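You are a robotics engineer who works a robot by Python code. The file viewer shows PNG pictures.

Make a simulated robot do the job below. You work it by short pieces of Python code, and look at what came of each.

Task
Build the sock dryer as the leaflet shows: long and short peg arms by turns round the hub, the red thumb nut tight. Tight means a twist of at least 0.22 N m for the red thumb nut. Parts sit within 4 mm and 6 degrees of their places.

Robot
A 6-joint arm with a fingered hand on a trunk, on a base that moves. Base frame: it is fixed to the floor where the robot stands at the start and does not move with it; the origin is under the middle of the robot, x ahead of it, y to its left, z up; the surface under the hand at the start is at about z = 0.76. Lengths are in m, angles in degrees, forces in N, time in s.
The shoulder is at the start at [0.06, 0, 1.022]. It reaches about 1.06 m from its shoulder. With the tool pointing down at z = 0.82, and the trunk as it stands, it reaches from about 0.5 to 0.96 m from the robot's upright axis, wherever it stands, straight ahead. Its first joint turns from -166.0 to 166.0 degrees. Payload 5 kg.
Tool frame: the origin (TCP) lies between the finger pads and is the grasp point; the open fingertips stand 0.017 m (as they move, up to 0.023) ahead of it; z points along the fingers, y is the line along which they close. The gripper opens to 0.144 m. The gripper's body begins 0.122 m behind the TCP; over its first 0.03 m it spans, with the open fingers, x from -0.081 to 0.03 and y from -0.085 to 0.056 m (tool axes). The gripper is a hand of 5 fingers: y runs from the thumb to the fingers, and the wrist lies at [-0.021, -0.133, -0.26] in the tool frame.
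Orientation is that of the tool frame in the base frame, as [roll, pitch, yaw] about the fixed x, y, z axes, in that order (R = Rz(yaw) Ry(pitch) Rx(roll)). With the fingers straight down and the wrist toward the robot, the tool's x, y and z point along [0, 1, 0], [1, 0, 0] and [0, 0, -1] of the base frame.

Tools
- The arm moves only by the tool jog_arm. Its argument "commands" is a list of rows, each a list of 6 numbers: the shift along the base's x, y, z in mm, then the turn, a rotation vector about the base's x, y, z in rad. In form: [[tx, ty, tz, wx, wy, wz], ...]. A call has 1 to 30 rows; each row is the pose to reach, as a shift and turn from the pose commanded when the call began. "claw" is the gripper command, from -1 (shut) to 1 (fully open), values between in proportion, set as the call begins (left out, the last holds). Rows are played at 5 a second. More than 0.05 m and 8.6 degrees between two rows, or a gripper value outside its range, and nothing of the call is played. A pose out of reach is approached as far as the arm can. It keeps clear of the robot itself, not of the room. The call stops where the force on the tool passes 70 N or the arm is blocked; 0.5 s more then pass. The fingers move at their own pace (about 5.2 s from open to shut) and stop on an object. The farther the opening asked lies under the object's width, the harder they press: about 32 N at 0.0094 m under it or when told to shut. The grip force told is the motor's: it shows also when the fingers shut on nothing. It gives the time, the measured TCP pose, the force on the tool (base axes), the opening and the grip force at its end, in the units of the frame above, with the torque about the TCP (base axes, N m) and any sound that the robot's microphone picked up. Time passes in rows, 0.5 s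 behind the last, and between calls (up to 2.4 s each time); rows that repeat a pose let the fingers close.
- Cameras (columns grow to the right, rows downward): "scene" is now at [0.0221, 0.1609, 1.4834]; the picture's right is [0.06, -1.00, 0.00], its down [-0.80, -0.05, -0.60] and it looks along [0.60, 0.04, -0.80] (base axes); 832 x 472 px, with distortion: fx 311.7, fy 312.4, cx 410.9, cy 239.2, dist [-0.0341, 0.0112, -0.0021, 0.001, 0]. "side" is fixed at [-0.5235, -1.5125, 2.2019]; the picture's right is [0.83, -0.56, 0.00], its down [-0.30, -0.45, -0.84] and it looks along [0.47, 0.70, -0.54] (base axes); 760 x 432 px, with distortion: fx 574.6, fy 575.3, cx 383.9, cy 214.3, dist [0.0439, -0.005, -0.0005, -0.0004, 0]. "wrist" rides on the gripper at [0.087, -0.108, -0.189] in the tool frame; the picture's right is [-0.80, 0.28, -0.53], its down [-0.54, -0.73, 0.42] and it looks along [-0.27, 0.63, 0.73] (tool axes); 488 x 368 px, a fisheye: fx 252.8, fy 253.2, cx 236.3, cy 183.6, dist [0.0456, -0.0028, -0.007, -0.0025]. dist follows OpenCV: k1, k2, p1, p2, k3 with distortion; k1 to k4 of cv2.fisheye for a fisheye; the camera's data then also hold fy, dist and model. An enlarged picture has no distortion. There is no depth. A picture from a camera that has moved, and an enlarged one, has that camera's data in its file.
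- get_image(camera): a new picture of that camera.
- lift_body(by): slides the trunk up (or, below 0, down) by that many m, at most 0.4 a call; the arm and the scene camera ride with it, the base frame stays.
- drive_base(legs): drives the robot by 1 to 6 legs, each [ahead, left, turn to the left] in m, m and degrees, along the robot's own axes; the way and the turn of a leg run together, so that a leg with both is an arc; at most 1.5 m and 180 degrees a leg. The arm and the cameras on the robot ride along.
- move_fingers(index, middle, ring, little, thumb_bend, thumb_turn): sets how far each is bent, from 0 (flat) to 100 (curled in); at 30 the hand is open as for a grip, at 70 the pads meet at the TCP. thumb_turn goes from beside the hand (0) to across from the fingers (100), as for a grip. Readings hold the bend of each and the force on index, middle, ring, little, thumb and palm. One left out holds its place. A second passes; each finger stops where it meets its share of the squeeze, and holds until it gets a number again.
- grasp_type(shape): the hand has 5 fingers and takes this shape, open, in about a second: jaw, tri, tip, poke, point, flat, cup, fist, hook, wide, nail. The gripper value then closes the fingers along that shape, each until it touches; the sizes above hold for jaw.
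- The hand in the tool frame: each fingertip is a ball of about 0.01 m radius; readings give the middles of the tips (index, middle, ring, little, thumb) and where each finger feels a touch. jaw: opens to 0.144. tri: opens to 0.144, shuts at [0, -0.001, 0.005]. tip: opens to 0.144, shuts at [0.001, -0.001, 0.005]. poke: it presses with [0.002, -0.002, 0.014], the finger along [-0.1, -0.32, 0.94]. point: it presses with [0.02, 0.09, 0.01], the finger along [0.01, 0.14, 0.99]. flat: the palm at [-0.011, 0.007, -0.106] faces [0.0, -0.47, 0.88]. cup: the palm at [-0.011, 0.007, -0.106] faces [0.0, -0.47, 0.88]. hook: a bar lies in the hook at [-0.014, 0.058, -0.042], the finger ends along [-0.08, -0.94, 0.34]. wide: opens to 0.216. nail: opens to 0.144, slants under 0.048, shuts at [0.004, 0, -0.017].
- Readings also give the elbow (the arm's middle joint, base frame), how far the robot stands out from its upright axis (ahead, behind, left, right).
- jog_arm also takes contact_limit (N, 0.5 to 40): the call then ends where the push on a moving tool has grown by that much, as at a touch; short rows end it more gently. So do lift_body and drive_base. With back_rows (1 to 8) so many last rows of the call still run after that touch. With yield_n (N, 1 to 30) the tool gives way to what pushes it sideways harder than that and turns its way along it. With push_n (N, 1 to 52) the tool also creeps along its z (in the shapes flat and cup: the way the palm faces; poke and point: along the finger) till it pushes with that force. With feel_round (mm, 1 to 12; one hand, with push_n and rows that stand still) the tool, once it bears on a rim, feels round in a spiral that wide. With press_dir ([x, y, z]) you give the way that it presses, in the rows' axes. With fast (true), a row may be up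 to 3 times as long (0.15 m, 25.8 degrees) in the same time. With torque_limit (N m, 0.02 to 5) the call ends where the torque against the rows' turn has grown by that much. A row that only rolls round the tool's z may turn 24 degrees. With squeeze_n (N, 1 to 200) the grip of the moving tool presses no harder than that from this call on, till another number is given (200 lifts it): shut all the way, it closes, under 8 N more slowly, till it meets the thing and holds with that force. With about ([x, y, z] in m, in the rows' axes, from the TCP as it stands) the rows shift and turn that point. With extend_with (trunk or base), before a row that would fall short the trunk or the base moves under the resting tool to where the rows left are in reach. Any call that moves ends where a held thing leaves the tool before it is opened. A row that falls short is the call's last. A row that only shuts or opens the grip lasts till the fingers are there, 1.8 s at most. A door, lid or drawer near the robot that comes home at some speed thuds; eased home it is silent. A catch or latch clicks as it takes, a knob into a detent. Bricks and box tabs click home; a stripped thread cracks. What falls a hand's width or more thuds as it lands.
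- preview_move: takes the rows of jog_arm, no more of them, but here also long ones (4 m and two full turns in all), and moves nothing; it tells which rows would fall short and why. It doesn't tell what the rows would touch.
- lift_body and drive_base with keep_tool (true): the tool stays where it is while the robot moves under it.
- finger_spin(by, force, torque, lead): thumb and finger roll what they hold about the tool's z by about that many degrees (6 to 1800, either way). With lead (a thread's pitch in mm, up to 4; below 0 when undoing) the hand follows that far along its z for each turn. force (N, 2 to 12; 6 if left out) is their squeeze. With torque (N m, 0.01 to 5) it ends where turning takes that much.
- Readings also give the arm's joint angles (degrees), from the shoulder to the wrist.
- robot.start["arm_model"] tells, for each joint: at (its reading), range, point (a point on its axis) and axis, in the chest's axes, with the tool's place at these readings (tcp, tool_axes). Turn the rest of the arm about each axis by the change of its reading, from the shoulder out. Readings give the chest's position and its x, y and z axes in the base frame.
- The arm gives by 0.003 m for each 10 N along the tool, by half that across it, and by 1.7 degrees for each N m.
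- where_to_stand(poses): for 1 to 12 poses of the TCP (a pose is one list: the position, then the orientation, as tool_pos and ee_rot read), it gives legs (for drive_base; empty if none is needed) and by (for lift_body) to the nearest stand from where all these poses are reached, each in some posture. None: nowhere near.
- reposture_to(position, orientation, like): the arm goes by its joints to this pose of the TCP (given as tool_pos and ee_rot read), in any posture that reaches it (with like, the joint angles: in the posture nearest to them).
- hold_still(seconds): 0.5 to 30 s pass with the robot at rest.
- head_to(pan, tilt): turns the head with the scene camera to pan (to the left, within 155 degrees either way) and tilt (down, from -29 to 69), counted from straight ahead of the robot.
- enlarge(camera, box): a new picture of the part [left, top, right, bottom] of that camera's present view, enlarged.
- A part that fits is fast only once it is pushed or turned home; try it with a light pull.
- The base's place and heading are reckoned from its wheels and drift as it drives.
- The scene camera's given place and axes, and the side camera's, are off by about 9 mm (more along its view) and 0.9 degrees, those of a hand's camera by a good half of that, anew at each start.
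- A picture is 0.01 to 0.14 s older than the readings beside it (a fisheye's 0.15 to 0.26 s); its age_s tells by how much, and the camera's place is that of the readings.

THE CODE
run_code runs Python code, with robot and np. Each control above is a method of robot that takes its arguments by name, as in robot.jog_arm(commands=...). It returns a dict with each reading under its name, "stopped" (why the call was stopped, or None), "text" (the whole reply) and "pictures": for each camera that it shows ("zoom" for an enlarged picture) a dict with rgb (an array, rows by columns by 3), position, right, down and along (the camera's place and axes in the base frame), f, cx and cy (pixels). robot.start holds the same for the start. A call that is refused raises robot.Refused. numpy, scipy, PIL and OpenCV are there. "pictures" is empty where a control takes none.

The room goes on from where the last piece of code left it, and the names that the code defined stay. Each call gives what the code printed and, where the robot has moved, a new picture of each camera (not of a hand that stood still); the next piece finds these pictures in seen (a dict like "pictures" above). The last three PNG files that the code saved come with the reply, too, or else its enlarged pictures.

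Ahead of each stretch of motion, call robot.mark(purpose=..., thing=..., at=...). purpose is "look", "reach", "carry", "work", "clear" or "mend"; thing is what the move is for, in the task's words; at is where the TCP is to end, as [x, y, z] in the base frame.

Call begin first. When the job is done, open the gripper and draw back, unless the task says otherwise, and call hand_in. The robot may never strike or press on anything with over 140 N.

Request:
begin()

```text
The code runs in /workdir/runs/start0.
t: 0.0
tool_pos: [0.5124, -0.1694, 1.0706]
ee_rot: [180.0, -0.1, 90.0]
force: [0.7, 0.2, -0.3]
ft_torque: [0.02, -0.02, -0.01]
grip_width: 0.1438
grip_force: 0.1
shape: jaw
bend: [30.0, 30.0, 30.0, 30.0, 30.0, 97.0]
finger forces: [0.0, 0.0, 0.1, 0.1, 0.0, 0.0]
fingertips: [[0.0088, 0.081, 0.0054], [-0.0159, 0.0818, 0.0062], [-0.0389, 0.0836, 0.0002], [-0.0615, 0.0798, -0.027], [-0.0002, -0.0825, 0.0023]]
joint angles: [31.0, -12.6, 0.0, 114.4, 9.7, 56.2, -57.6]
elbow: [0.0274, 0.0181, 1.3734]
trunk travel left (down, up): [-0.431, 0.159]
robot x, y, heading: [-0.0019, -0.0013, 0.1]
stands out: [0.619, 0.319, 0.319, 0.319]
chest position: [0.0009, -0.0001, 1.0205]
chest axes: [[1.0, 0.0, -0.0004], [0.0, 1.0, 0.0], [0.0004, 0.0, 1.0]]
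head pan, tilt: [3.5, 53.1]
at 0 s; pictures: scene, wrist, side
```

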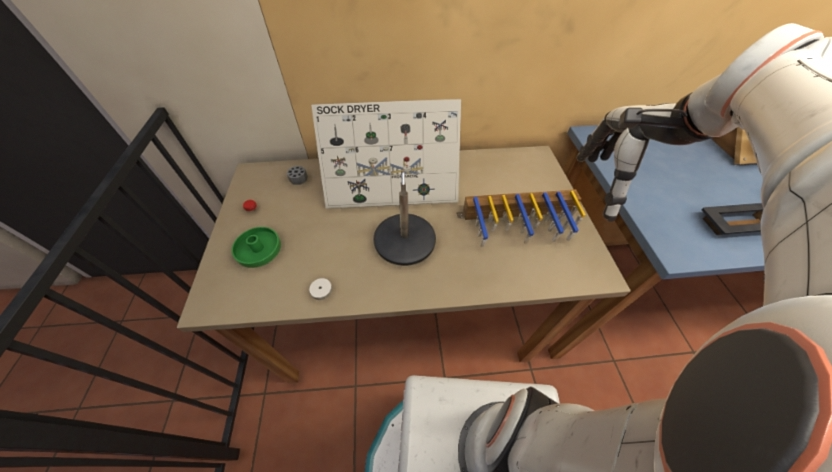

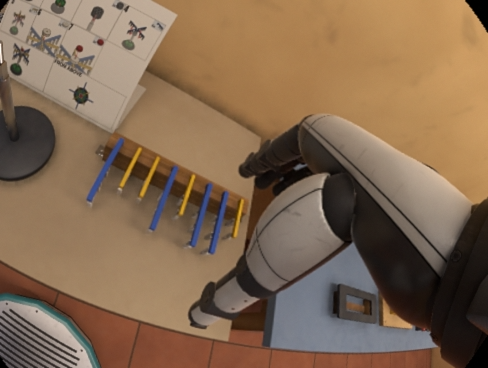

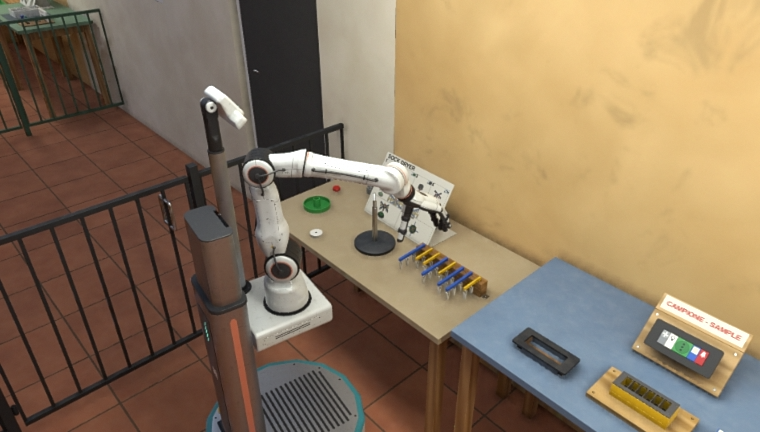

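```python
from PIL import Image
import cv2
def save(p,name): Image.fromarray(p['rgb'] if isinstance(p,dict) else p).save(name)
r=robot.enlarge(camera='scene',box=[305,92,470,212]); z=r['pictures']['zoom']; save(z,'a.png'); print(r['text']); print({k:v for k,v in z.items() if k!='rgb'}, z['rgb'].shape)
r=robot.enlarge(camera='scene',box=[310,105,395,180]); save(r['pictures']['zoom'],'b.png')
r=robot.enlarge(camera='scene',box=[380,105,465,180]); save(r['pictures']['zoom'],'c.png')
print(robot.start.keys()); print(robot.start['arm_model'])
```

```text
3.92 times; it has an f, cx and cy of its own
{'position': array([0.0221, 0.1609, 1.4834]), 'right': array([ 0.0619, -0.9981,  0.    ]), 'down': array([-0.7986, -0.0495, -0.5998]), 'along': array([ 0.5987,  0.0371, -0.8001]), 'f': 1221.4, 'cx': 509.2, 'cy': 579.7, 'age_s': 0.026} (474, 832, 3)
dict_keys(['stopped', 'text', 't', 'tool_pos', 'ee_rot', 'force', 'ft_torque', 'grip_width', 'grip_force', 'shape', 'bend', 'finger forces', 'fingertips', 'joint angles', 'elbow', 'trunk travel left (down, up)', 'robot x, y, heading', 'stands out', 'chest position', 'chest axes', 'head pan, tilt', 'pictures', 'arm_model'])
{'at': [31.04, -12.64, 0.0, 114.37, 9.66, 56.21, -57.62], 'range': [[-164.0, 164.0], [-84.0, 118.0], [0.0, 0.0], [2.0, 147.0], [-164.0, 164.0], [-164.0, 164.0], [-172.0, 172.0]], 'point': [[0.0597, 0.0, -0.1714], [0.0596, 0.0, 0.0003], [0.0397, 0.0119, 0.1038], [0.0259, 0.0202, 0.354], [0.1428, -0.0502, 0.3657], [0.3769, -0.191, 0.309], [0.419, -0.191, 0.2532]], 'axis': [[0.0004, 0.0, -1.0], [0.5156, 0.8568, 0.0002], [0.0, 0.0, 0.0], [0.5156, 0.8568, 0.0002], [0.839, -0.5048, -0.2029], [0.885, 0.4637, 0.041], [0.6021, 0.0, -0.7984]], 'slides': [False, False, False, False, False, False, False], 'tcp': [0.5103, -0.1697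, 0.0489], 'tool_axes': [[0.0001, 1.0, 0.0001], [1.0, -0.0001, 0.0004], [0.0004, 0.0001, -1.0]]}
at 0 s; pictures: a.png, b.png, c.png
```

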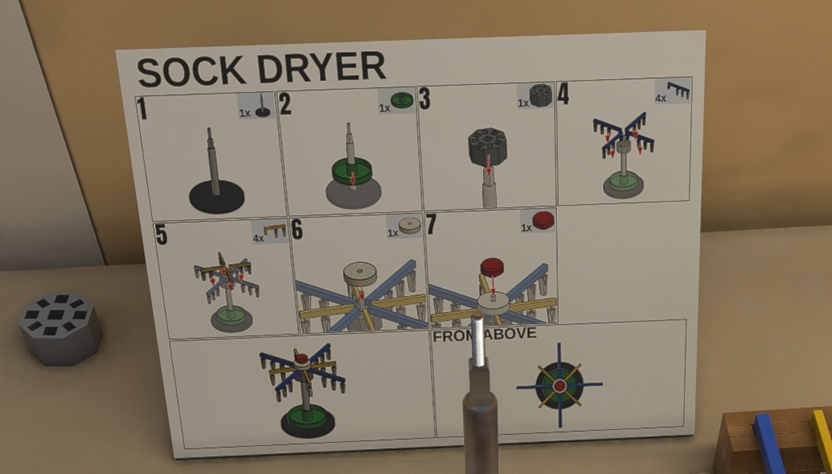

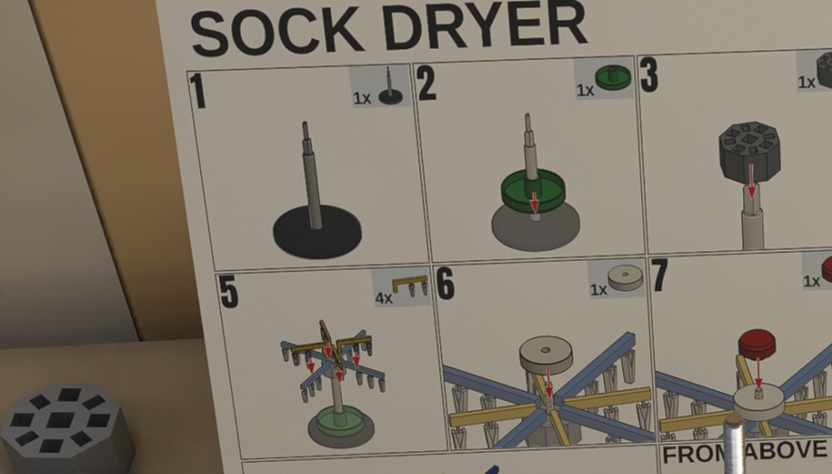

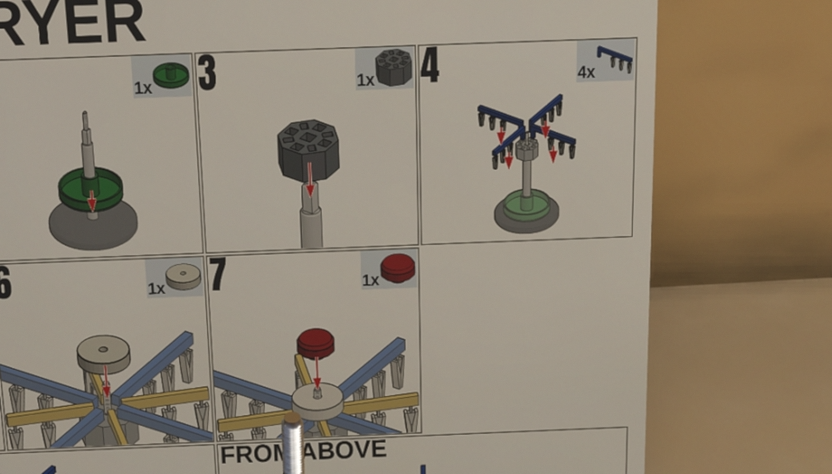

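```python
def zoom(cam,box,name=None):
    r=robot.enlarge(camera=cam,box=[int(b) for b in box]); z=r['pictures']['zoom']
    if name: save(z,name)
    return z
Z={}
Z['stand']=zoom('scene',[365,165,445,270],'a.png')
Z['rack']=zoom('scene',[455,180,595,255],'b.png')
Z['left']=zoom('scene',[220,160,340,305],'c.png')
for k,z in Z.items(): print(k,{k:v for k,v in z.items() if k!='rgb'})
```

```text
stand {'position': array([0.0221, 0.1609, 1.4834]), 'right': array([ 0.0619, -0.9981,  0.    ]), 'down': array([-0.7986, -0.0495, -0.5998]), 'along': array([ 0.5987,  0.0371, -0.8001]), 'f': 1406.7, 'cx': 442.8, 'cy': 334.3, 'age_s': 0.026}
rack {'position': array([0.0221, 0.1609, 1.4834]), 'right': array([ 0.0619, -0.9981,  0.    ]), 'down': array([-0.7986, -0.0495, -0.5998]), 'along': array([ 0.5987,  0.0371, -0.8001]), 'f': 1830.2, 'cx': -259.0, 'cy': 363.4, 'age_s': 0.026}
left {'position': array([0.0221, 0.1609, 1.4834]), 'right': array([ 0.0619, -0.9981,  0.    ]), 'down': array([-0.7986, -0.0495, -0.5998]), 'along': array([ 0.5987,  0.0371, -0.8001]), 'f': 1006.2, 'cx': 843.5, 'cy': 257.4, 'age_s': 0.026}
at 0 s; pictures: a.png, b.png, c.png
```

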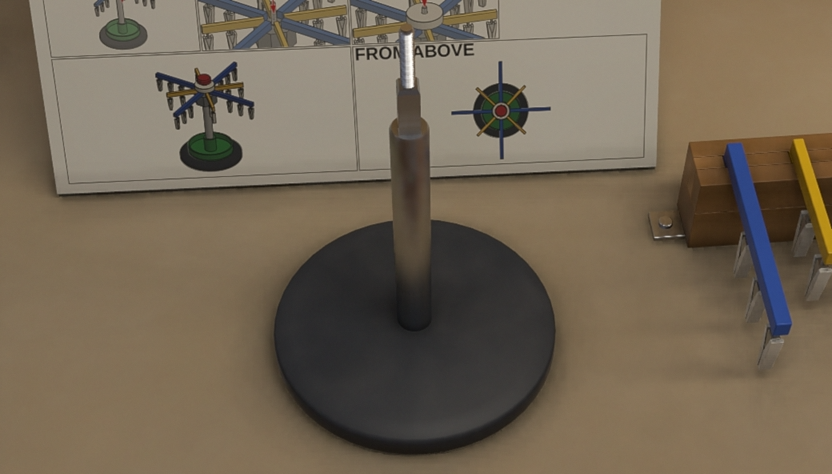

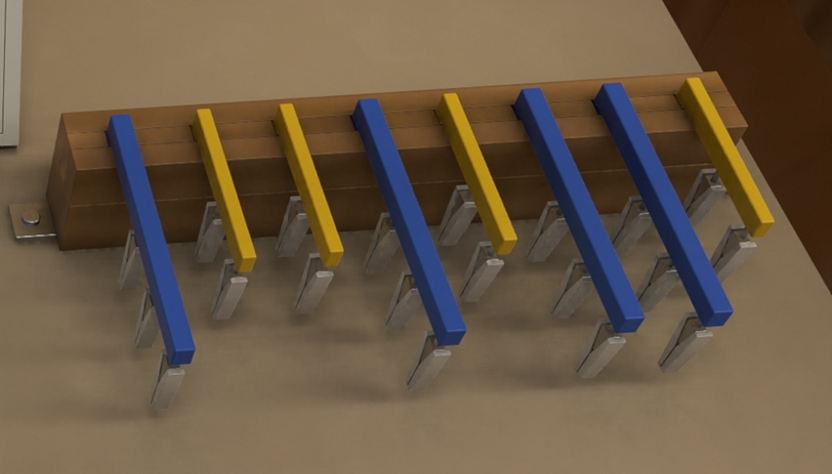

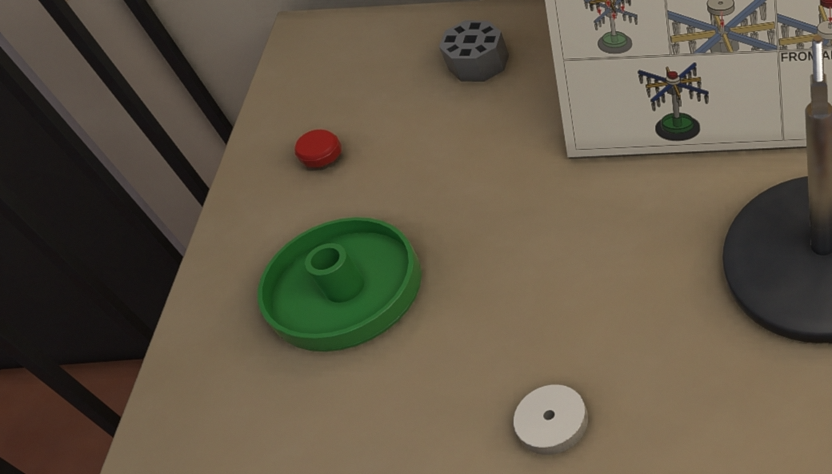

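```python
Z['s_stand']=zoom('side',[320,180,430,260],'a.png')
Z['s_rack']=zoom('side',[390,235,500,305],'b.png')
Z['w_rack']=zoom('wrist',[75,120,255,265],'c.png')
for k,z in Z.items(): print(k,{k:v for k,v in z.items() if k!='rgb'})
```

```text
stand {'position': array([0.0221, 0.1609, 1.4834]), 'right': array([ 0.0619, -0.9981,  0.    ]), 'down': array([-0.7986, -0.0495, -0.5998]), 'along': array([ 0.5987,  0.0371, -0.8001]), 'f': 1406.7, 'cx': 442.8, 'cy': 334.3, 'age_s': 0.026}
rack {'position': array([0.0221, 0.1609, 1.4834]), 'right': array([ 0.0619, -0.9981,  0.    ]), 'down': array([-0.7986, -0.0495, -0.5998]), 'along': array([ 0.5987,  0.0371, -0.8001]), 'f': 1830.2, 'cx': -259.0, 'cy': 363.4, 'age_s': 0.026}
left {'position': array([0.0221, 0.1609, 1.4834]), 'right': array([ 0.0619, -0.9981,  0.    ]), 'down': array([-0.7986, -0.0495, -0.5998]), 'along': array([ 0.5987,  0.0371, -0.8001]), 'f': 1006.2, 'cx': 843.5, 'cy': 257.4, 'age_s': 0.026}
s_stand {'position': array([-0.5235, -1.5125,  2.2019]), 'right': array([ 0.8313, -0.5558,  0.    ]), 'down': array([-0.2985, -0.4465, -0.8435]), 'along': array([ 0.4688,  0.7012, -0.5371]), 'f': 3123.7, 'cx': 428.4, 'cy': 186.0, 'age_s': 0.061}
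s_rack {'position': array([-0.5235, -1.5125,  2.2019]), 'right': array([ 0.8313, -0.5558,  0.    ]), 'down': array([-0.2985, -0.4465, -0.8435]), 'along': array([ 0.4688,  0.7012, -0.5371]), 'f': 3570.6, 'cx': 0.8, 'cy': -128.3, 'age_s': 0.061}
w_rack {'position': array([ 0.4034, -0.081 ,  1.2559]), 'right': array([ 0.2843, -0.796 ,  0.5345]), 'down': array([-0.7252, -0.5432, -0.4232]), 'along': array([ 0.6272, -0.2673, -0.7315]), 'f': 589.0, 'cx': 442.8, 'cy': 218.2, 'age_s': 0.185}
at 0 s; pictures: a.png, b.png, c.png
```

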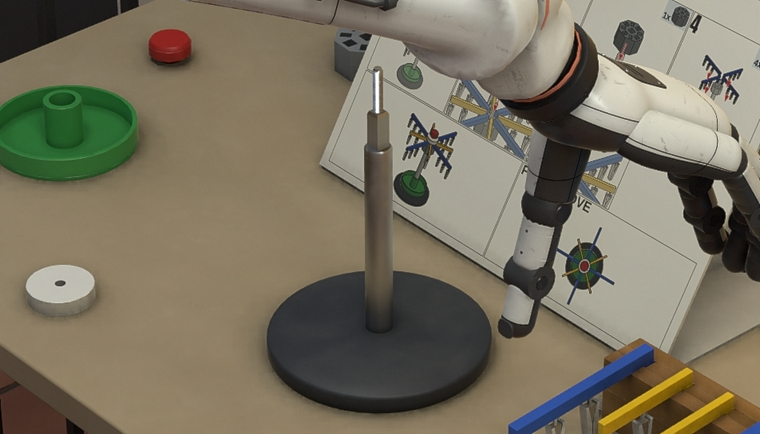

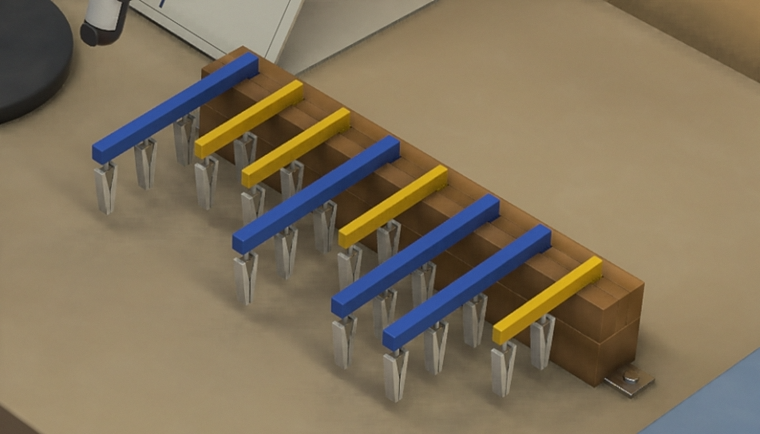

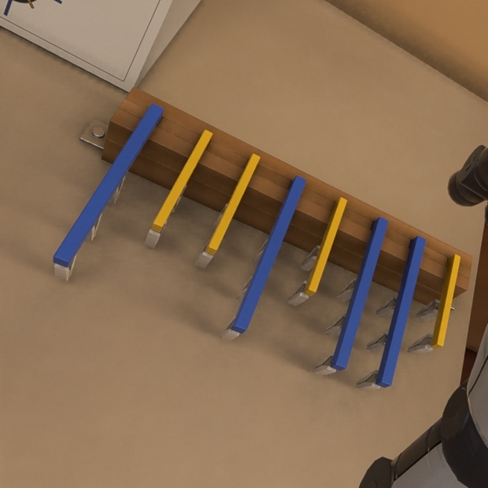

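```python
Z['hub']=zoom('scene',[283,163,311,188],'a.png')
Z['top']=zoom('scene',[390,165,418,200],'b.png')
Z['s_top']=zoom('side',[364,188,386,212],'c.png')
for k in ['hub','top','s_top']: print(k,{k:v for k,v in Z[k].items() if k!='rgb'})
```

```text
hub {'position': array([0.0221, 0.1609, 1.4834]), 'right': array([ 0.0619, -0.9981,  0.    ]), 'down': array([-0.7986, -0.0495, -0.5998]), 'along': array([ 0.5987,  0.0371, -0.8001]), 'f': 4786.6, 'cx': 2175.9, 'cy': 1216.5, 'age_s': 0.026}
top {'position': array([0.0221, 0.1609, 1.4834]), 'right': array([ 0.0619, -0.9981,  0.    ]), 'down': array([-0.7986, -0.0495, -0.5998]), 'along': array([ 0.5987,  0.0371, -0.8001]), 'f': 4216.7, 'cx': 509.5, 'cy': 1002.4, 'age_s': 0.026}
s_top {'position': array([-0.5235, -1.5125,  2.2019]), 'right': array([ 0.8313, -0.5558,  0.    ]), 'down': array([-0.2985, -0.4465, -0.8435]), 'along': array([ 0.4688,  0.7012, -0.5371]), 'f': 9178.4, 'cx': 522.3, 'cy': 445.0, 'age_s': 0.061}
at 0 s; pictures: a.png, b.png, c.png
```

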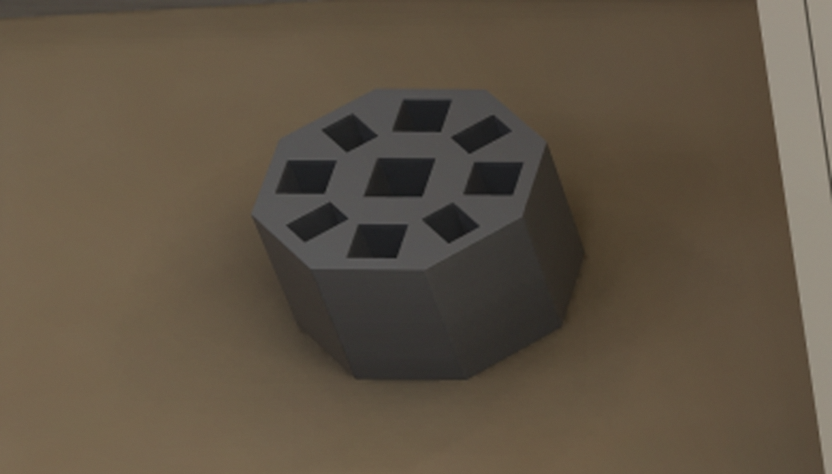

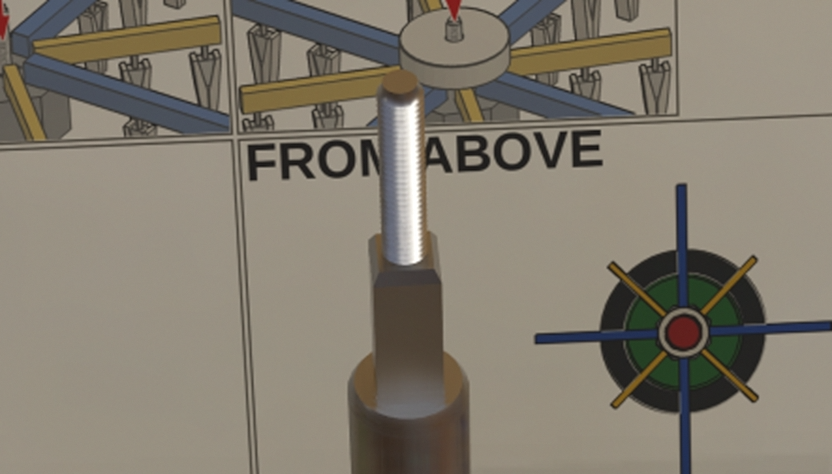

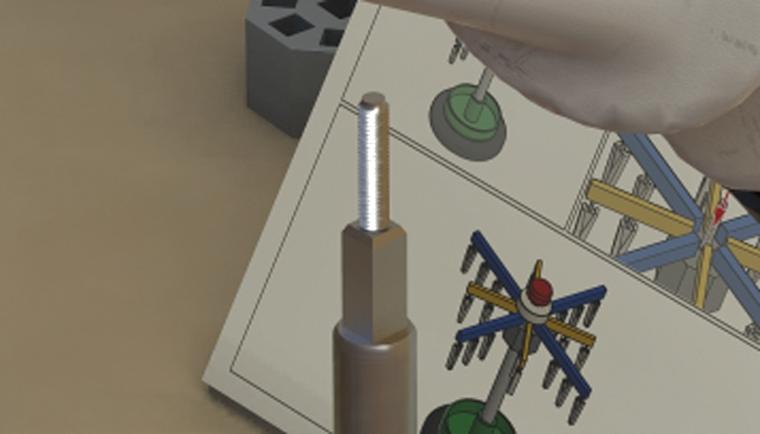

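```python
zoom('scene',[422,110,460,146],'a.png')
zoom('scene',[320,145,358,180],'b.png')
zoom('scene',[388,142,426,176],'c.png')
```

```text
at 0 s; pictures: a.png, b.png, c.png
```

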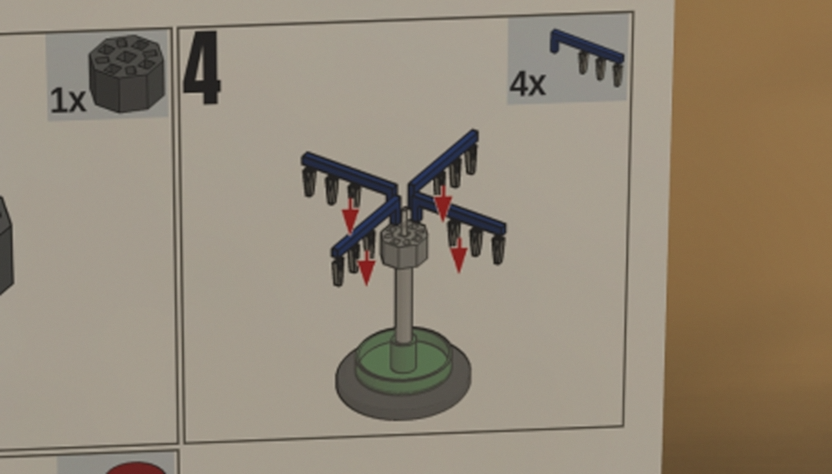

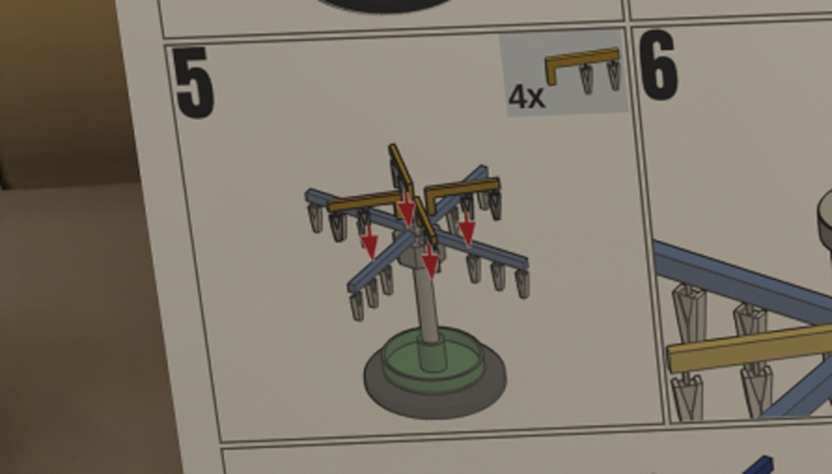

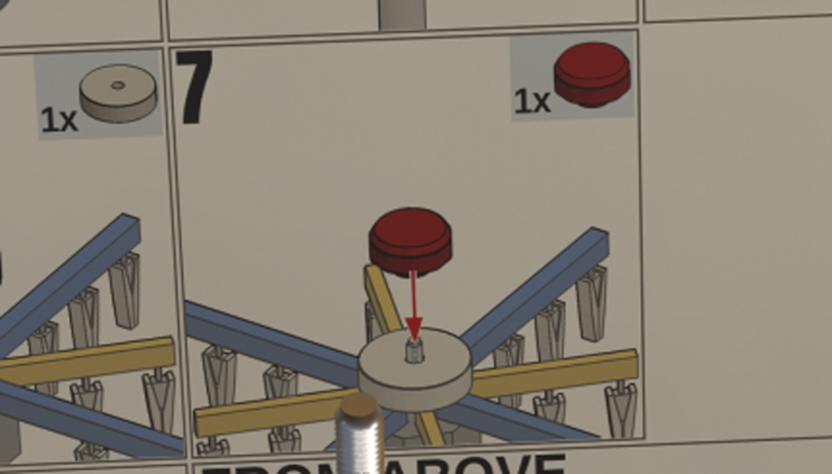

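```python
Z['nut']=zoom('scene',[236,194,264,218]);Z['cap']=zoom('scene',[302,274,338,304]);Z['tray']=zoom('scene',[228,222,286,272],'b.png')
Z['s_nut']=zoom('side',[326,182,346,196]);Z['s_cap']=zoom('side',[304,225,328,241]);Z['s_tray']=zoom('side',[298,192,336,218],'c.png')
im=np.vstack([np.hstack([Z['nut']['rgb'],Z['cap']['rgb']])[:,:1520],np.hstack([Z['s_nut']['rgb'],Z['s_cap']['rgb']])]); save(im,'a.png')
```

```text
at 0 s; pictures: b.png, c.png, a.png
```

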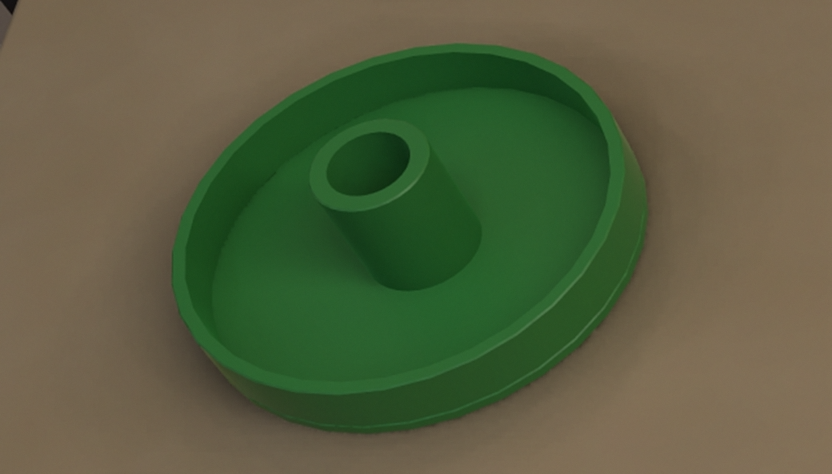

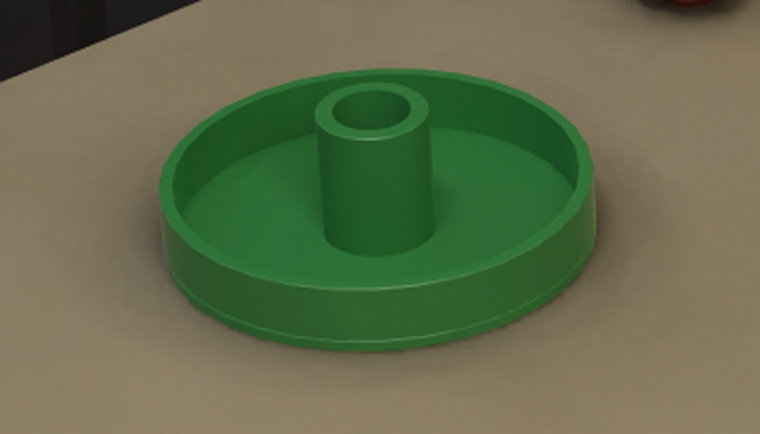

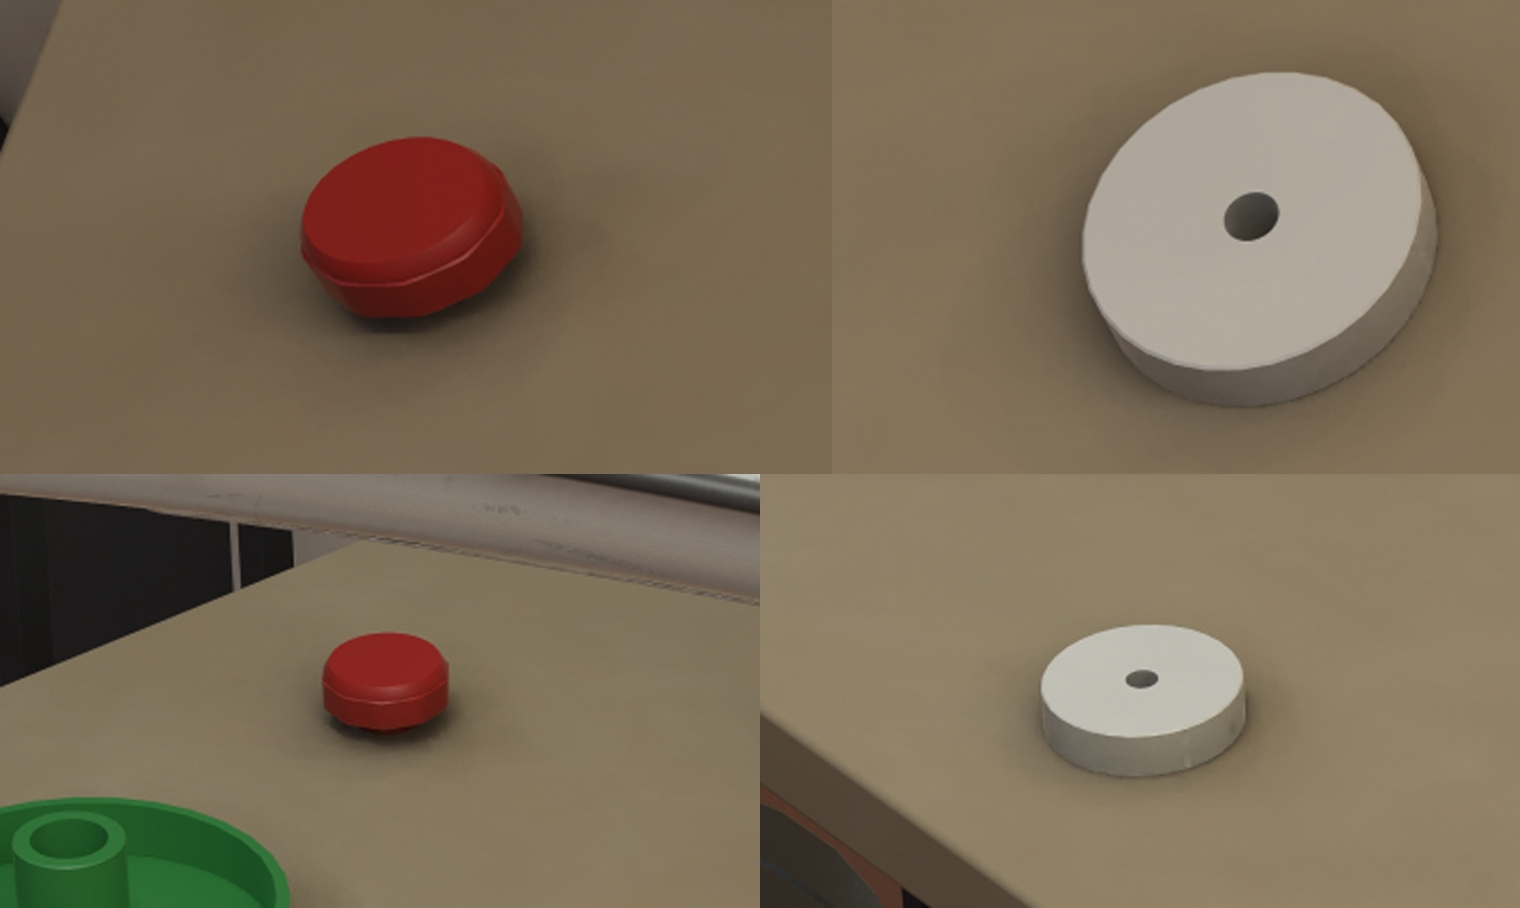

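```python
np.set_printoptions(precision=4,suppress=True,linewidth=160)
from scipy.spatial.transform import Rotation as Rot
from scipy.optimize import least_squares
def Rm(z):
    M=np.array([z['right'],z['down'],z['along']],float).T
    u,s,vt=np.linalg.svd(M); return u@vt
def ray(z,u,v):
    d=Rm(z)@np.array([(u-z['cx'])/z['f'],(v-z['cy'])/z.get('fy',z['f']),1.]); return np.array(z['position'],float),d/np.linalg.norm(d)
def onz(z,u,v,h):
    o,d=ray(z,u,v); return o+d*(h-o[2])/d[2]
def proj(z,P):
    q=(np.array(P,float)-z['position'])@Rm(z); return np.stack([z['cx']+z['f']*q[...,0]/q[...,2],z['cy']+z.get('fy',z['f'])*q[...,1]/q[...,2]],-1)
def tri(*obs):
    A=np.zeros((3,3));b=np.zeros(3);rs=[ray(*o) for o in obs]
    for o,d in rs:
        M=np.eye(3)-np.outer(d,d);A+=M;b+=M@o
    P=np.linalg.solve(A,b); return P,[round(1000*np.linalg.norm(np.cross(P-o,d)),1) for o,d in rs]
print('post top',tri((Z['top'],399,82),(Z['s_top'],373,99)))
print('cap',tri((Z['cap'],1251-832,216),(Z['s_cap'],1142-760,679-474)))
print('nut',tri((Z['nut'],396,200),(Z['s_nut'],385,659-474)))
print('tray',tri((Z['tray'],369,164),(Z['s_tray'],372,110)))
print('screw L',tri((Z['rack'],30,216),(Z['w_rack'],98,131)))
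print('rack corner back left',tri((Z['rack'],62,113),(Z['w_rack'],135,88),(Z['s_rack'],243,46)))
print('rack corner back right',tri((Z['rack'],717,71),(Z['w_rack'],471,257),(Z['s_rack'],644,283)))
print('cap bottom', onz(Z['cap'],1242-832,406,0.76),onz(Z['s_cap'],1142-760,776-474,0.76))
print({k:v for k,v in robot.start['pictures']['wrist'].items() if k!='rgb'})
```

```text
post top (array([0.5836, 0.2149, 0.9994]), [np.float64(2.4), np.float64(2.4)])
cap (array([0.4019, 0.4248, 0.7503]), [np.float64(5.2), np.float64(5.2)])
nut (array([0.6848, 0.7317, 0.7487]), [np.float64(1.8), np.float64(1.8)])
tray (array([0.5283, 0.6508, 0.7732]), [np.float64(3.5), np.float64(3.5)])
screw L (array([0.6796, 0.0531, 0.7616]), [np.float64(9.9), np.float64(9.9)])
rack corner back left (array([0.7109, 0.0421, 0.8039]), [np.float64(8.6), np.float64(10.1), np.float64(2.5)])
rack corner back right (array([ 0.763 , -0.3008,  0.8034]), [np.float64(11.6), np.float64(11.2), np.float64(1.2)])
cap bottom [0.3564 0.4143 0.76  ] [0.3794 0.3722 0.76  ]
{'position': array([ 0.4034, -0.081 ,  1.2559]), 'right': array([ 0.2843, -0.796 ,  0.5345]), 'down': array([-0.7252, -0.5432, -0.4232]), 'along': array([ 0.6272, -0.2673, -0.7315]), 'f': 252.8, 'cx': 236.3, 'cy': 183.6, 'fy': 253.2, 'dist': array([ 0.0456, -0.0028, -0.007 , -0.0025]), 'model': 'fisheye', 'age_s': 0.185}
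at 0 s; pictures: none, as the robot has not moved
```

```python
S0=robot.start['pictures']
def undist(z,u,v):
    K=np.array([[z['f'],0,z['cx']],[0,z.get('fy',z['f']),z['cy']],[0,0,1]])
    if 'dist' not in z: return u,v
    p=np.array([[[u,v]]],float)
    if z.get('model')=='fisheye': q=cv2.fisheye.undistortPoints(p,K,np.array(z['dist'],float),P=K)
    else: q=cv2.undistortPoints(p,K,np.array(z['dist'],float),P=K)
    return tuple(q[0,0])
sc=S0['scene']
for n,(u,v,h) in dict(fl=(178,326,.75),fr=(630,290,.75),bl=(240,162,.75),br=(549,146,.75),legL=(297,380,0),legR=(522,360,0),rail=(222,455,0),rail2=(243,358,0),hub=(296,172,.78),leafL=(325,208,.75),leafR=(458,203,.75)).items():
    print(n,onz(sc,*undist(sc,u,v),h))
Z['hand']=zoom('scene',[570,95,700,225],'a.png')
Z['s_hand']=zoom('side',[385,180,460,248],'b.png')
Z['w_hand']=zoom('wrist',[160,110,380,340],'c.png')
```

```text
fl [0.2666 0.7537 0.75  ]
fr [ 0.4379 -0.3953  0.75  ]
bl [0.8824 0.8408 0.75  ]
br [ 1.0455 -0.3037  0.75  ]
legL [0.3126 0.6916 0.    ]
legR [ 0.4646 -0.3282  0.    ]
rail [0.0129 0.9152 0.    ]
rail2 [0.3891 0.9722 0.    ]
hub [0.8069 0.5994 0.78  ]
leafL [0.6775 0.476  0.75  ]
leafR [0.7253 0.0525 0.75  ]
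at 0 s; pictures: a.png, b.png, c.png
```

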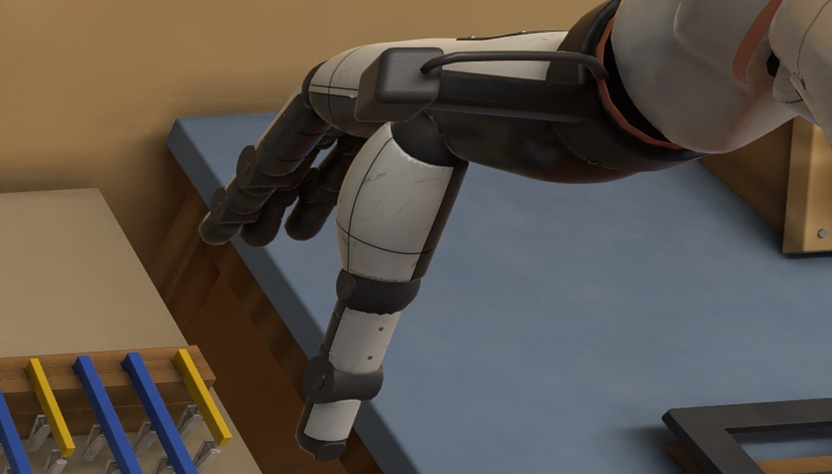

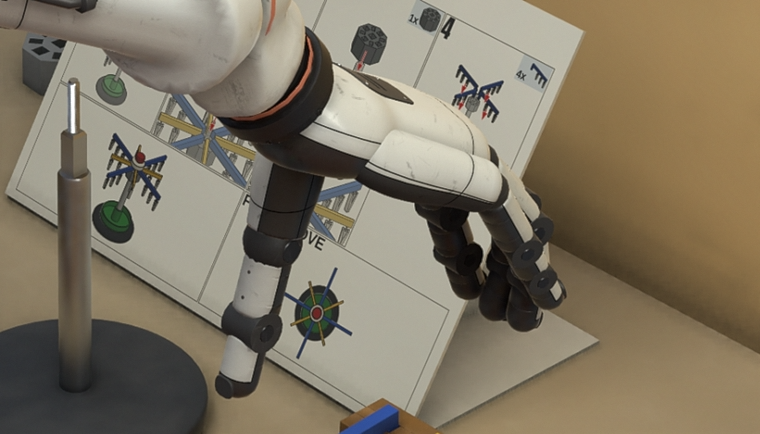

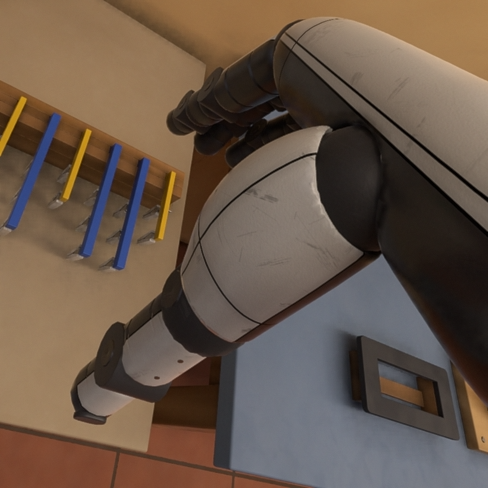

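```python
AM=robot.start['arm_model']
at=np.array(AM['at']);rng=np.array(AM['range']);pts=np.array(AM['point']);axs=np.array(AM['axis'])
J=[0,1,3,4,5,6]
def rodr(a,t):
    K=np.array([[0,-a[2],a[1]],[a[2],0,-a[0]],[-a[1],a[0],0]]);return np.eye(3)+np.sin(t)*K+(1-np.cos(t))*K@K
axn=[a/np.linalg.norm(a) if np.linalg.norm(a)>0 else a for a in axs]
def fk(q6,full=False):
    R=np.eye(3);t=np.zeros(3);A=[];Pp=[]
    for k,j in enumerate(J):
        A.append(R@axn[j]);Pp.append(R@pts[j]+t)
        Rj=rodr(axn[j],np.radians(q6[k]-at[j]));tj=pts[j]-Rj@pts[j]
        t=R@tj+t;R=R@Rj
    p=R@np.array(AM['tcp'])+t;Rt=R@np.array(AM['tool_axes']).T
    return (p,Rt,np.array(A),np.array(Pp)) if full else (p,Rt)
def jac(q):
    p,Rt,A,Pp=fk(q,True); return p,Rt,np.vstack([np.cross(A,p-Pp).T,A.T*0.3])
def ik(p,R,q0,it=40):
    q=np.array(q0,float)
    for i in range(it):
        pp,Rt,Jm=jac(q)
        e=np.r_[p-pp,0.3*Rot.from_matrix(R@Rt.T).as_rotvec()]
        if np.linalg.norm(e)<1e-4: break
        dq=Jm.T@np.linalg.solve(Jm@Jm.T+1e-5*np.eye(6),e)
        dq=np.degrees(dq); m=np.abs(dq).max()
        if m>15: dq*=15/m
        q=np.clip(q+dq,rng[J,0],rng[J,1])
    return q,np.linalg.norm(e),np.linalg.svd(Jm)[1][-1]
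def Rpsi(psi):
    a=np.radians(psi); y=np.array([np.cos(a),np.sin(a),0]);z=np.array([0,0,-1.]);return np.array([np.cross(y,z),y,z]).T
q0=at[J]
def sweep(P,base,h,psis):
    # continuous from radial
    c=np.array([base[0],base[1],h]);Rb=rodr([0,0,1],np.radians(base[2]))
    p=Rb.T@(np.array(P)-c); q=q0.copy(); p0,_=fk(q0)
    for s in np.linspace(0,1,8): q,e,sv=ik(p0+(p-p0)*s,Rpsi(0),q)
    out={}
    for sg in (1,-1):
        qq=q.copy()
        for a in range(0,200,10):
            qq,e,sv=ik(p,Rpsi(sg*a),qq); out[sg*a]=(qq.round(0),round(e*1000,1),round(sv,3))
    return {a:out[a] for a in psis}
for nm,P in dict(hubtop=(0.575,0.215,0.98),rackL=(0.63,0.0,0.82),rackR=(0.69,-0.29,0.82)).items():
    print(nm)
    for a,v in sweep(P,(0,0.18,0),1.02,range(-180,181,30)).items(): print(a,v)
```

```text
hubtop
-180 (array([ -5.,  36.,  65., -63., 155., 119.]), np.float64(0.0), np.float64(0.04))
-150 (array([-11.,  33.,  71., -70., 146., 102.]), np.float64(0.0), np.float64(0.056))
-120 (array([-16.,  25.,  83., -69., 124.,  94.]), np.float64(0.0), np.float64(0.085))
-90 (array([-19.,  14.,  97., -66., 101.,  86.]), np.float64(0.0), np.float64(0.109))
-60 (array([-18.,   4., 110., -62.,  75.,  75.]), np.float64(0.0), np.float64(0.12))
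-30 (array([-12.,  -5., 120., -50.,  49.,  52.]), np.float64(0.0), np.float64(0.092))
0 (array([ -2.,  -7., 122., -11.,  33.,  -4.]), np.float64(0.0), np.float64(0.061))
30 (array([  7.,  -2., 117.,  22.,  46., -71.]), np.float64(0.0), np.float64(0.087))
60 (array([  11.,    7.,  106.,   21.,   71., -110.]), np.float64(0.0), np.float64(0.123))
90 (array([  10.,   18.,   92.,    8.,   96., -139.]), np.float64(0.0), np.float64(0.114))
120 (array([   7.,   28.,   78.,  -12.,  120., -170.]), np.float64(0.0), np.float64(0.093))
150 (array([   0.,   34.,   68.,  -37.,  143., -172.]), np.float64(175.6), np.float64(0.065))
180 (array([  -8.,   35.,   66.,  -61.,  155., -172.]), np.float64(350.3), np.float64(0.045))
rackL
-180 (array([ 13.,  58.,  51., -60., 137., 116.]), np.float64(0.0), np.float64(0.046))
-150 (array([  8.,  49.,  66., -61., 117., 107.]), np.float64(0.0), np.float64(0.071))
-120 (array([  5.,  39.,  83., -62.,  93., 101.]), np.float64(0.0), np.float64(0.095))
-90 (array([  5.,  30., 100., -64.,  67.,  95.]), np.float64(0.0), np.float64(0.107))
-60 (array([  9.,  22., 112., -66.,  40.,  85.]), np.float64(0.0), np.float64(0.076))
-30 (array([ 17.,  18., 117., -47.,  13.,  51.]), np.float64(0.0), np.float64(0.027))
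0 (array([ 25.,  20., 114.,  47.,  21., -77.]), np.float64(0.0), np.float64(0.041))
30 (array([  30.,   27.,  103.,   39.,   48., -110.]), np.float64(0.0), np.float64(0.091))
60 (array([  30.,   37.,   87.,   21.,   75., -133.]), np.float64(0.0), np.float64(0.106))
90 (array([  28.,   47.,   70.,    1.,  101., -159.]), np.float64(0.0), np.float64(0.087))
120 (array([  23.,   56.,   54.,  -22.,  125., -172.]), np.float64(90.8), np.float64(0.062))
150 (array([  17.,   59.,   48.,  -46.,  141., -172.]), np.float64(260.7), np.float64(0.045))
180 (array([  10.,   53.,   58.,  -56.,  133., -172.]), np.float64(357.2), np.float64(0.059))
rackR
-180 (array([ 31.,  72.,  25., -50., 128., 115.]), np.float64(138.8), np.float64(0.003))
-150 (array([ 28.,  72.,  25., -67., 122.,  84.]), np.float64(66.9), np.float64(0.003))
-120 (array([ 27.,  72.,  25., -70., 104.,  64.]), np.float64(0.0), np.float64(0.022))
-90 (array([ 29.,  52.,  61., -58.,  64.,  64.]), np.float64(0.1), np.float64(0.073))
-60 (array([ 34.,  45.,  74., -40.,  36.,  40.]), np.float64(0.0), np.float64(0.068))
-30 (array([ 40.,  45.,  73.,   6.,  30., -28.]), np.float64(0.0), np.float64(0.066))
0 (array([ 45.,  53.,  60.,  23.,  53., -80.]), np.float64(0.0), np.float64(0.072))
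30 (array([  47.,   76.,   18.,    8.,   94., -110.]), np.float64(0.0), np.float64(0.012))
60 (array([  46.,   76.,   18.,   -2.,  115., -141.]), np.float64(62.9), np.float64(0.016))
90 (array([  43.,   76.,   18.,  -13.,  129., -168.]), np.float64(112.7), np.float64(0.015))
120 (array([  40.,   77.,   18.,  -20.,  137., -168.]), np.float64(250.8), np.float64(0.013))
150 (array([  36.,   77.,   18.,  -24.,  141., -167.]), np.float64(400.9), np.float64(0.012))
180 (array([  32.,   78.,   18.,  -27.,  143., -166.]), np.float64(548.5), np.float64(0.011))
at 0 s; pictures: none, as the robot has not moved
```

```python
def Rlean(psi,lean): # hand leans toward tool -x
    return Rpsi(psi)@rodr([0,1,0],np.radians(lean))
print(Rlean(0,35))
def reach(P,psi,base,h,lean=0):
    c=np.array([base[0],base[1],h]);p=np.array(P)-c; q=q0.copy(); p0,_=fk(q0)
    ph=p.copy();ph[2]=0.05
    for s in np.linspace(0,1,6): q,e,sv=ik(p0+(ph*np.array([1,1,1])*min(1,0.6/np.linalg.norm(ph[:2]))-p0)*s,Rpsi(0),q)
    p1,_=fk(q)
    for s in np.linspace(0,1,14): q,e,sv=ik(p1,Rlean(psi*s,lean*s),q)
    for s in np.linspace(0,1,6): q,e,sv=ik(p1+(p-p1)*s,Rlean(psi,lean),q)
    return q.round(0),round(float(e)*1000,1),round(float(sv),3)
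C=np.array([0.575,0.215])
keys={'tray':((0.525,0.645,0.785),30,35),'trayup':((*C,1.06),0,35),'traydn':((*C,0.80),0,35),'hub3':((0.81,0.60,0.77),3.5,0),'hub48':((0.81,0.60,0.77),48.5,0),'rackL':((0.64,0.01,0.81),-82,0),'rackR':((0.70,-0.29,0.81),-82,0),'cap':((0.40,0.42,0.76),-20,0),'cap2':((0.40,0.42,0.76),80,0),'nut':((0.68,0.72,0.76),30,0)}
for th in range(8,-320,-45):
    keys['arm%d'%th]=((C[0]+0.065*np.cos(np.radians(th)),C[1]+0.065*np.sin(np.radians(th)),0.98),th+90,0)
for base,h in [((0.03,0.14),1.02),((0.03,0.14),0.92),((0.0,0.2),1.02)]:
    print(base,h)
    for k,(P,psi,ln) in keys.items(): print('  ',k,psi,reach(P,psi,base,h,ln))
```

```text
[[ 0.      1.      0.    ]
 [ 0.8192  0.      0.5736]
 [ 0.5736  0.     -0.8192]]
(0.03, 0.14) 1.02
   tray 30 (array([-36.,  33., 111., 102.,  28., -91.]), 0.0, 0.05)
   trayup 0 (array([ 15., -11., 123.,  39.,  56., -48.]), 0.0, 0.098)
   traydn 0 (array([  15.,   17.,  136.,   90.,   43., -105.]), 0.1, 0.075)
   hub3 3.5 (array([-36.,  63.,  48., -42.,  47.,  39.]), 0.0, 0.058)
   hub48 48.5 (array([-28.,  65.,  46.,  10.,  42., -44.]), 0.0, 0.056)
   rackL -82 (array([  0.,  25., 108., -65.,  61.,  98.]), 0.0, 0.107)
   rackR -82 (array([ 28.,  44.,  77., -58.,  52.,  69.]), 0.1, 0.083)
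   cap -20 (array([-60.,  13., 138., -76.,  49., 120.]), 0.0, 0.09)
   cap2 80 (array([ -25.,   11.,  140.,   71.,   35., -136.]), 0.0, 0.063)
   nut 30 (array([-46.,  56.,  63., -29.,  31.,  24.]), 0.0, 0.062)
   arm8 98 (array([   4.,   25.,   82.,    5.,  101., -141.]), 0.0, 0.103)
   arm-37 53 (array([  10.,    8.,  105.,   23.,   65., -101.]), 0.0, 0.118)
   arm-82 8 (array([  5., -10., 125.,   6.,  35., -32.]), 0.0, 0.063)
   arm-127 -37 (array([-15., -15., 129., -54.,  56.,  59.]), 0.0, 0.099)
   arm-172 -82 (array([-27.,  -0., 115., -65.,  98.,  90.]), 0.0, 0.126)
   arm-217 -127 (array([-25.,  19.,  91., -64., 130., 106.]), 0.0, 0.089)
   arm-262 -172 (array([ -66.,  118.,    2., -137.,  134., -172.]), 756.7, 0.019)
   arm-307 -217 (array([ -58.,  118.,    2., -149.,  152., -172.]), 772.1, 0.019)
(0.03, 0.14) 0.92
   tray 30 (array([-36.,  22., 110.,  76.,  27., -62.]), 0.0, 0.048)
   trayup 0 (array([ 15., -14., 111.,  27.,  67., -37.]), 0.0, 0.112)
   traydn 0 (array([ 15.,   2., 134.,  68.,  43., -79.]), 0.0, 0.078)
   hub3 3.5 (array([-36.,  58.,  44., -41.,  57.,  30.]), 0.0, 0.053)
   hub48 48.5 (array([-28.,  59.,  41.,   3.,  53., -43.]), 0.0, 0.05)
   rackL -82 (array([  0.,  17., 104., -63.,  72.,  84.]), 0.0, 0.113)
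   rackR -82 (array([ 28.,  38.,  73., -55.,  61.,  57.]), 0.0, 0.085)
   cap -20 (array([-60.,  -2., 135., -66.,  60.,  98.]), 0.0, 0.113)
   cap2 80 (array([ -25.,   -4.,  137.,   45.,   43., -109.]), 0.0, 0.081)
   nut 30 (array([-46.,  49.,  60., -27.,  41.,  15.]), 0.0, 0.072)
   arm8 98 (array([   4.,   24.,   70.,   -2.,  116., -141.]), 0.0, 0.089)
   arm-37 53 (array([ 10.,   5.,  94.,  14.,  78., -96.]), 0.0, 0.116)
   arm-82 8 (array([  5., -13., 114.,  -3.,  51., -31.]), 0.0, 0.087)
   arm-127 -37 (array([-15., -18., 118., -53.,  71.,  44.]), 0.0, 0.112)
   arm-172 -82 (array([-27.,  -3., 104., -72., 114.,  74.]), 0.0, 0.113)
   arm-217 -127 (array([-25.,  16.,  80., -85., 156.,  82.]), 0.0, 0.047)
   arm-262 -172 (array([ -66.,  118.,    2., -136.,  132., -172.]), 800.7, 0.019)
   arm-307 -217 (array([ -59.,  118.,    2., -147.,  147., -172.]), 820.5, 0.019)
(0.0, 0.2) 1.02
   tray 30 (array([-28.,  32., 112.,  93.,  34., -91.]), 0.1, 0.059)
   trayup 0 (array([ 22.,  -4., 115.,  38.,  62., -55.]), 0.0, 0.112)
   traydn 0 (array([  22.,   22.,  127.,   78.,   47., -101.]), 0.0, 0.083)
   hub3 3.5 (array([-31.,  61.,  52., -39.,  42.,  35.]), 0.0, 0.061)
   hub48 48.5 (array([-23.,  65.,  45.,  13.,  45., -52.]), 0.0, 0.055)
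   rackL -82 (array([  6.,  30., 101., -65.,  59.,  93.]), 0.0, 0.102)
   rackR -82 (array([ 31.,  54.,  60., -54.,  56.,  58.]), 0.0, 0.071)
   cap -20 (array([-50.,   9., 143., -82.,  43., 121.]), 0.0, 0.076)
   cap2 80 (array([ -14.,   12.,  138.,   61.,   41., -140.]), 0.0, 0.077)
   nut 30 (array([-40.,  53.,  69., -23.,  26.,  17.]), 0.0, 0.057)
   arm8 98 (array([  10.,   32.,   72.,    0.,  108., -147.]), 0.0, 0.091)
   arm-37 53 (array([  16.,   15.,   97.,   20.,   71., -106.]), 0.0, 0.114)
   arm-82 8 (array([ 13.,  -4., 118.,  14.,  38., -47.]), 0.0, 0.071)
   arm-127 -37 (array([ -4., -11., 126., -49.,  49.,  51.]), 0.0, 0.088)
   arm-172 -82 (array([-18.,   1., 114., -65.,  91.,  86.]), 0.0, 0.126)
   arm-217 -127 (array([-18.,  19.,  90., -65., 127., 102.]), 0.0, 0.09)
   arm-262 -172 (array([ -56.,  118.,    2., -136.,  132., -172.]), 731.9, 0.019)
   arm-307 -217 (array([  -1.,   41.,   57.,  -34.,  144., -172.]), 131.9, 0.055)
at 0 s; pictures: none, as the robot has not moved
```

```python
LOG=[]
def show(r,keys=('t','tool_pos','ee_rot','force','ft_torque','grip_width','grip_force','finger forces','joint angles')):
    global last
    last=r; LOG.append({k:v for k,v in r.items() if k!='pictures'})
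    print('stopped:',r['stopped'],'|',' | '.join('%s %s'%(k,np.array(r[k]).tolist()) for k in keys if k in r))
    for l in r['text'].split('\n'):
        if l.split(':')[0] not in robot.start.keys(): print('   >',l)
robot.mark(purpose='reach',thing='green tray',at=[0.525,0.645,0.79])
r=robot.drive_base(legs=[[0.02,0.15,0]]); show(r)
r=robot.grasp_type(shape='tip'); print(r['text']); last=r
```

```text
stopped: None | t 1.7 | tool_pos [0.5315, -0.0193, 1.0685] | ee_rot [-179.9, -0.1, 90.0] | force [-0.4, 0.6, -0.4] | ft_torque [0.0, 0.02, -0.02] | grip_width 0.1438 | grip_force 0.0 | finger forces [0.1, 0.0, 0.0, 0.1, 0.0, 0.0] | joint angles [31.0, -12.6, 0.0, 114.4, 9.6, 56.2, -57.6]
t: 2.6
tool_pos: [0.5313, -0.0194, 1.0688]
ee_rot: [180.0, -0.1, 90.0]
force: [-0.3, 0.2, 0.0]
ft_torque: [-0.01, 0.0, -0.02]
grip_width: 0.1401
grip_force: 0.1
shape: tip
bend: [32.0, 90.0, 92.0, 93.0, 31.0, 97.0]
finger forces: [0.0, 0.1, 0.0, 0.0, 0.0, 0.0]
fingertips: [[-0.0001, 0.0761, 0.0045], [-0.0128, -0.0042, -0.0608], [-0.0369, -0.0118, -0.0718], [-0.0521, -0.0137, -0.0805], [-0.0002, -0.0825, 0.0023]]
joint angles: [31.0, -12.7, 0.0, 114.4, 9.6, 56.2, -57.5]
elbow: [0.0464, 0.1698, 1.3768]
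trunk travel left (down, up): [-0.431, 0.159]
robot x, y, heading: [0.0205, 0.1493, -0.1]
stands out: [0.6, 0.319, 0.319, 0.319]
chest position: [0.02, 0.1504, 1.0211]
chest axes: [[1.0, 0.0007, -0.0003], [-0.0007, 1.0, 0.0], [0.0003, 0.0, 1.0]]
head pan, tilt: [3.5, 53.1]
at 3 s; pictures: scene, wrist, side
```

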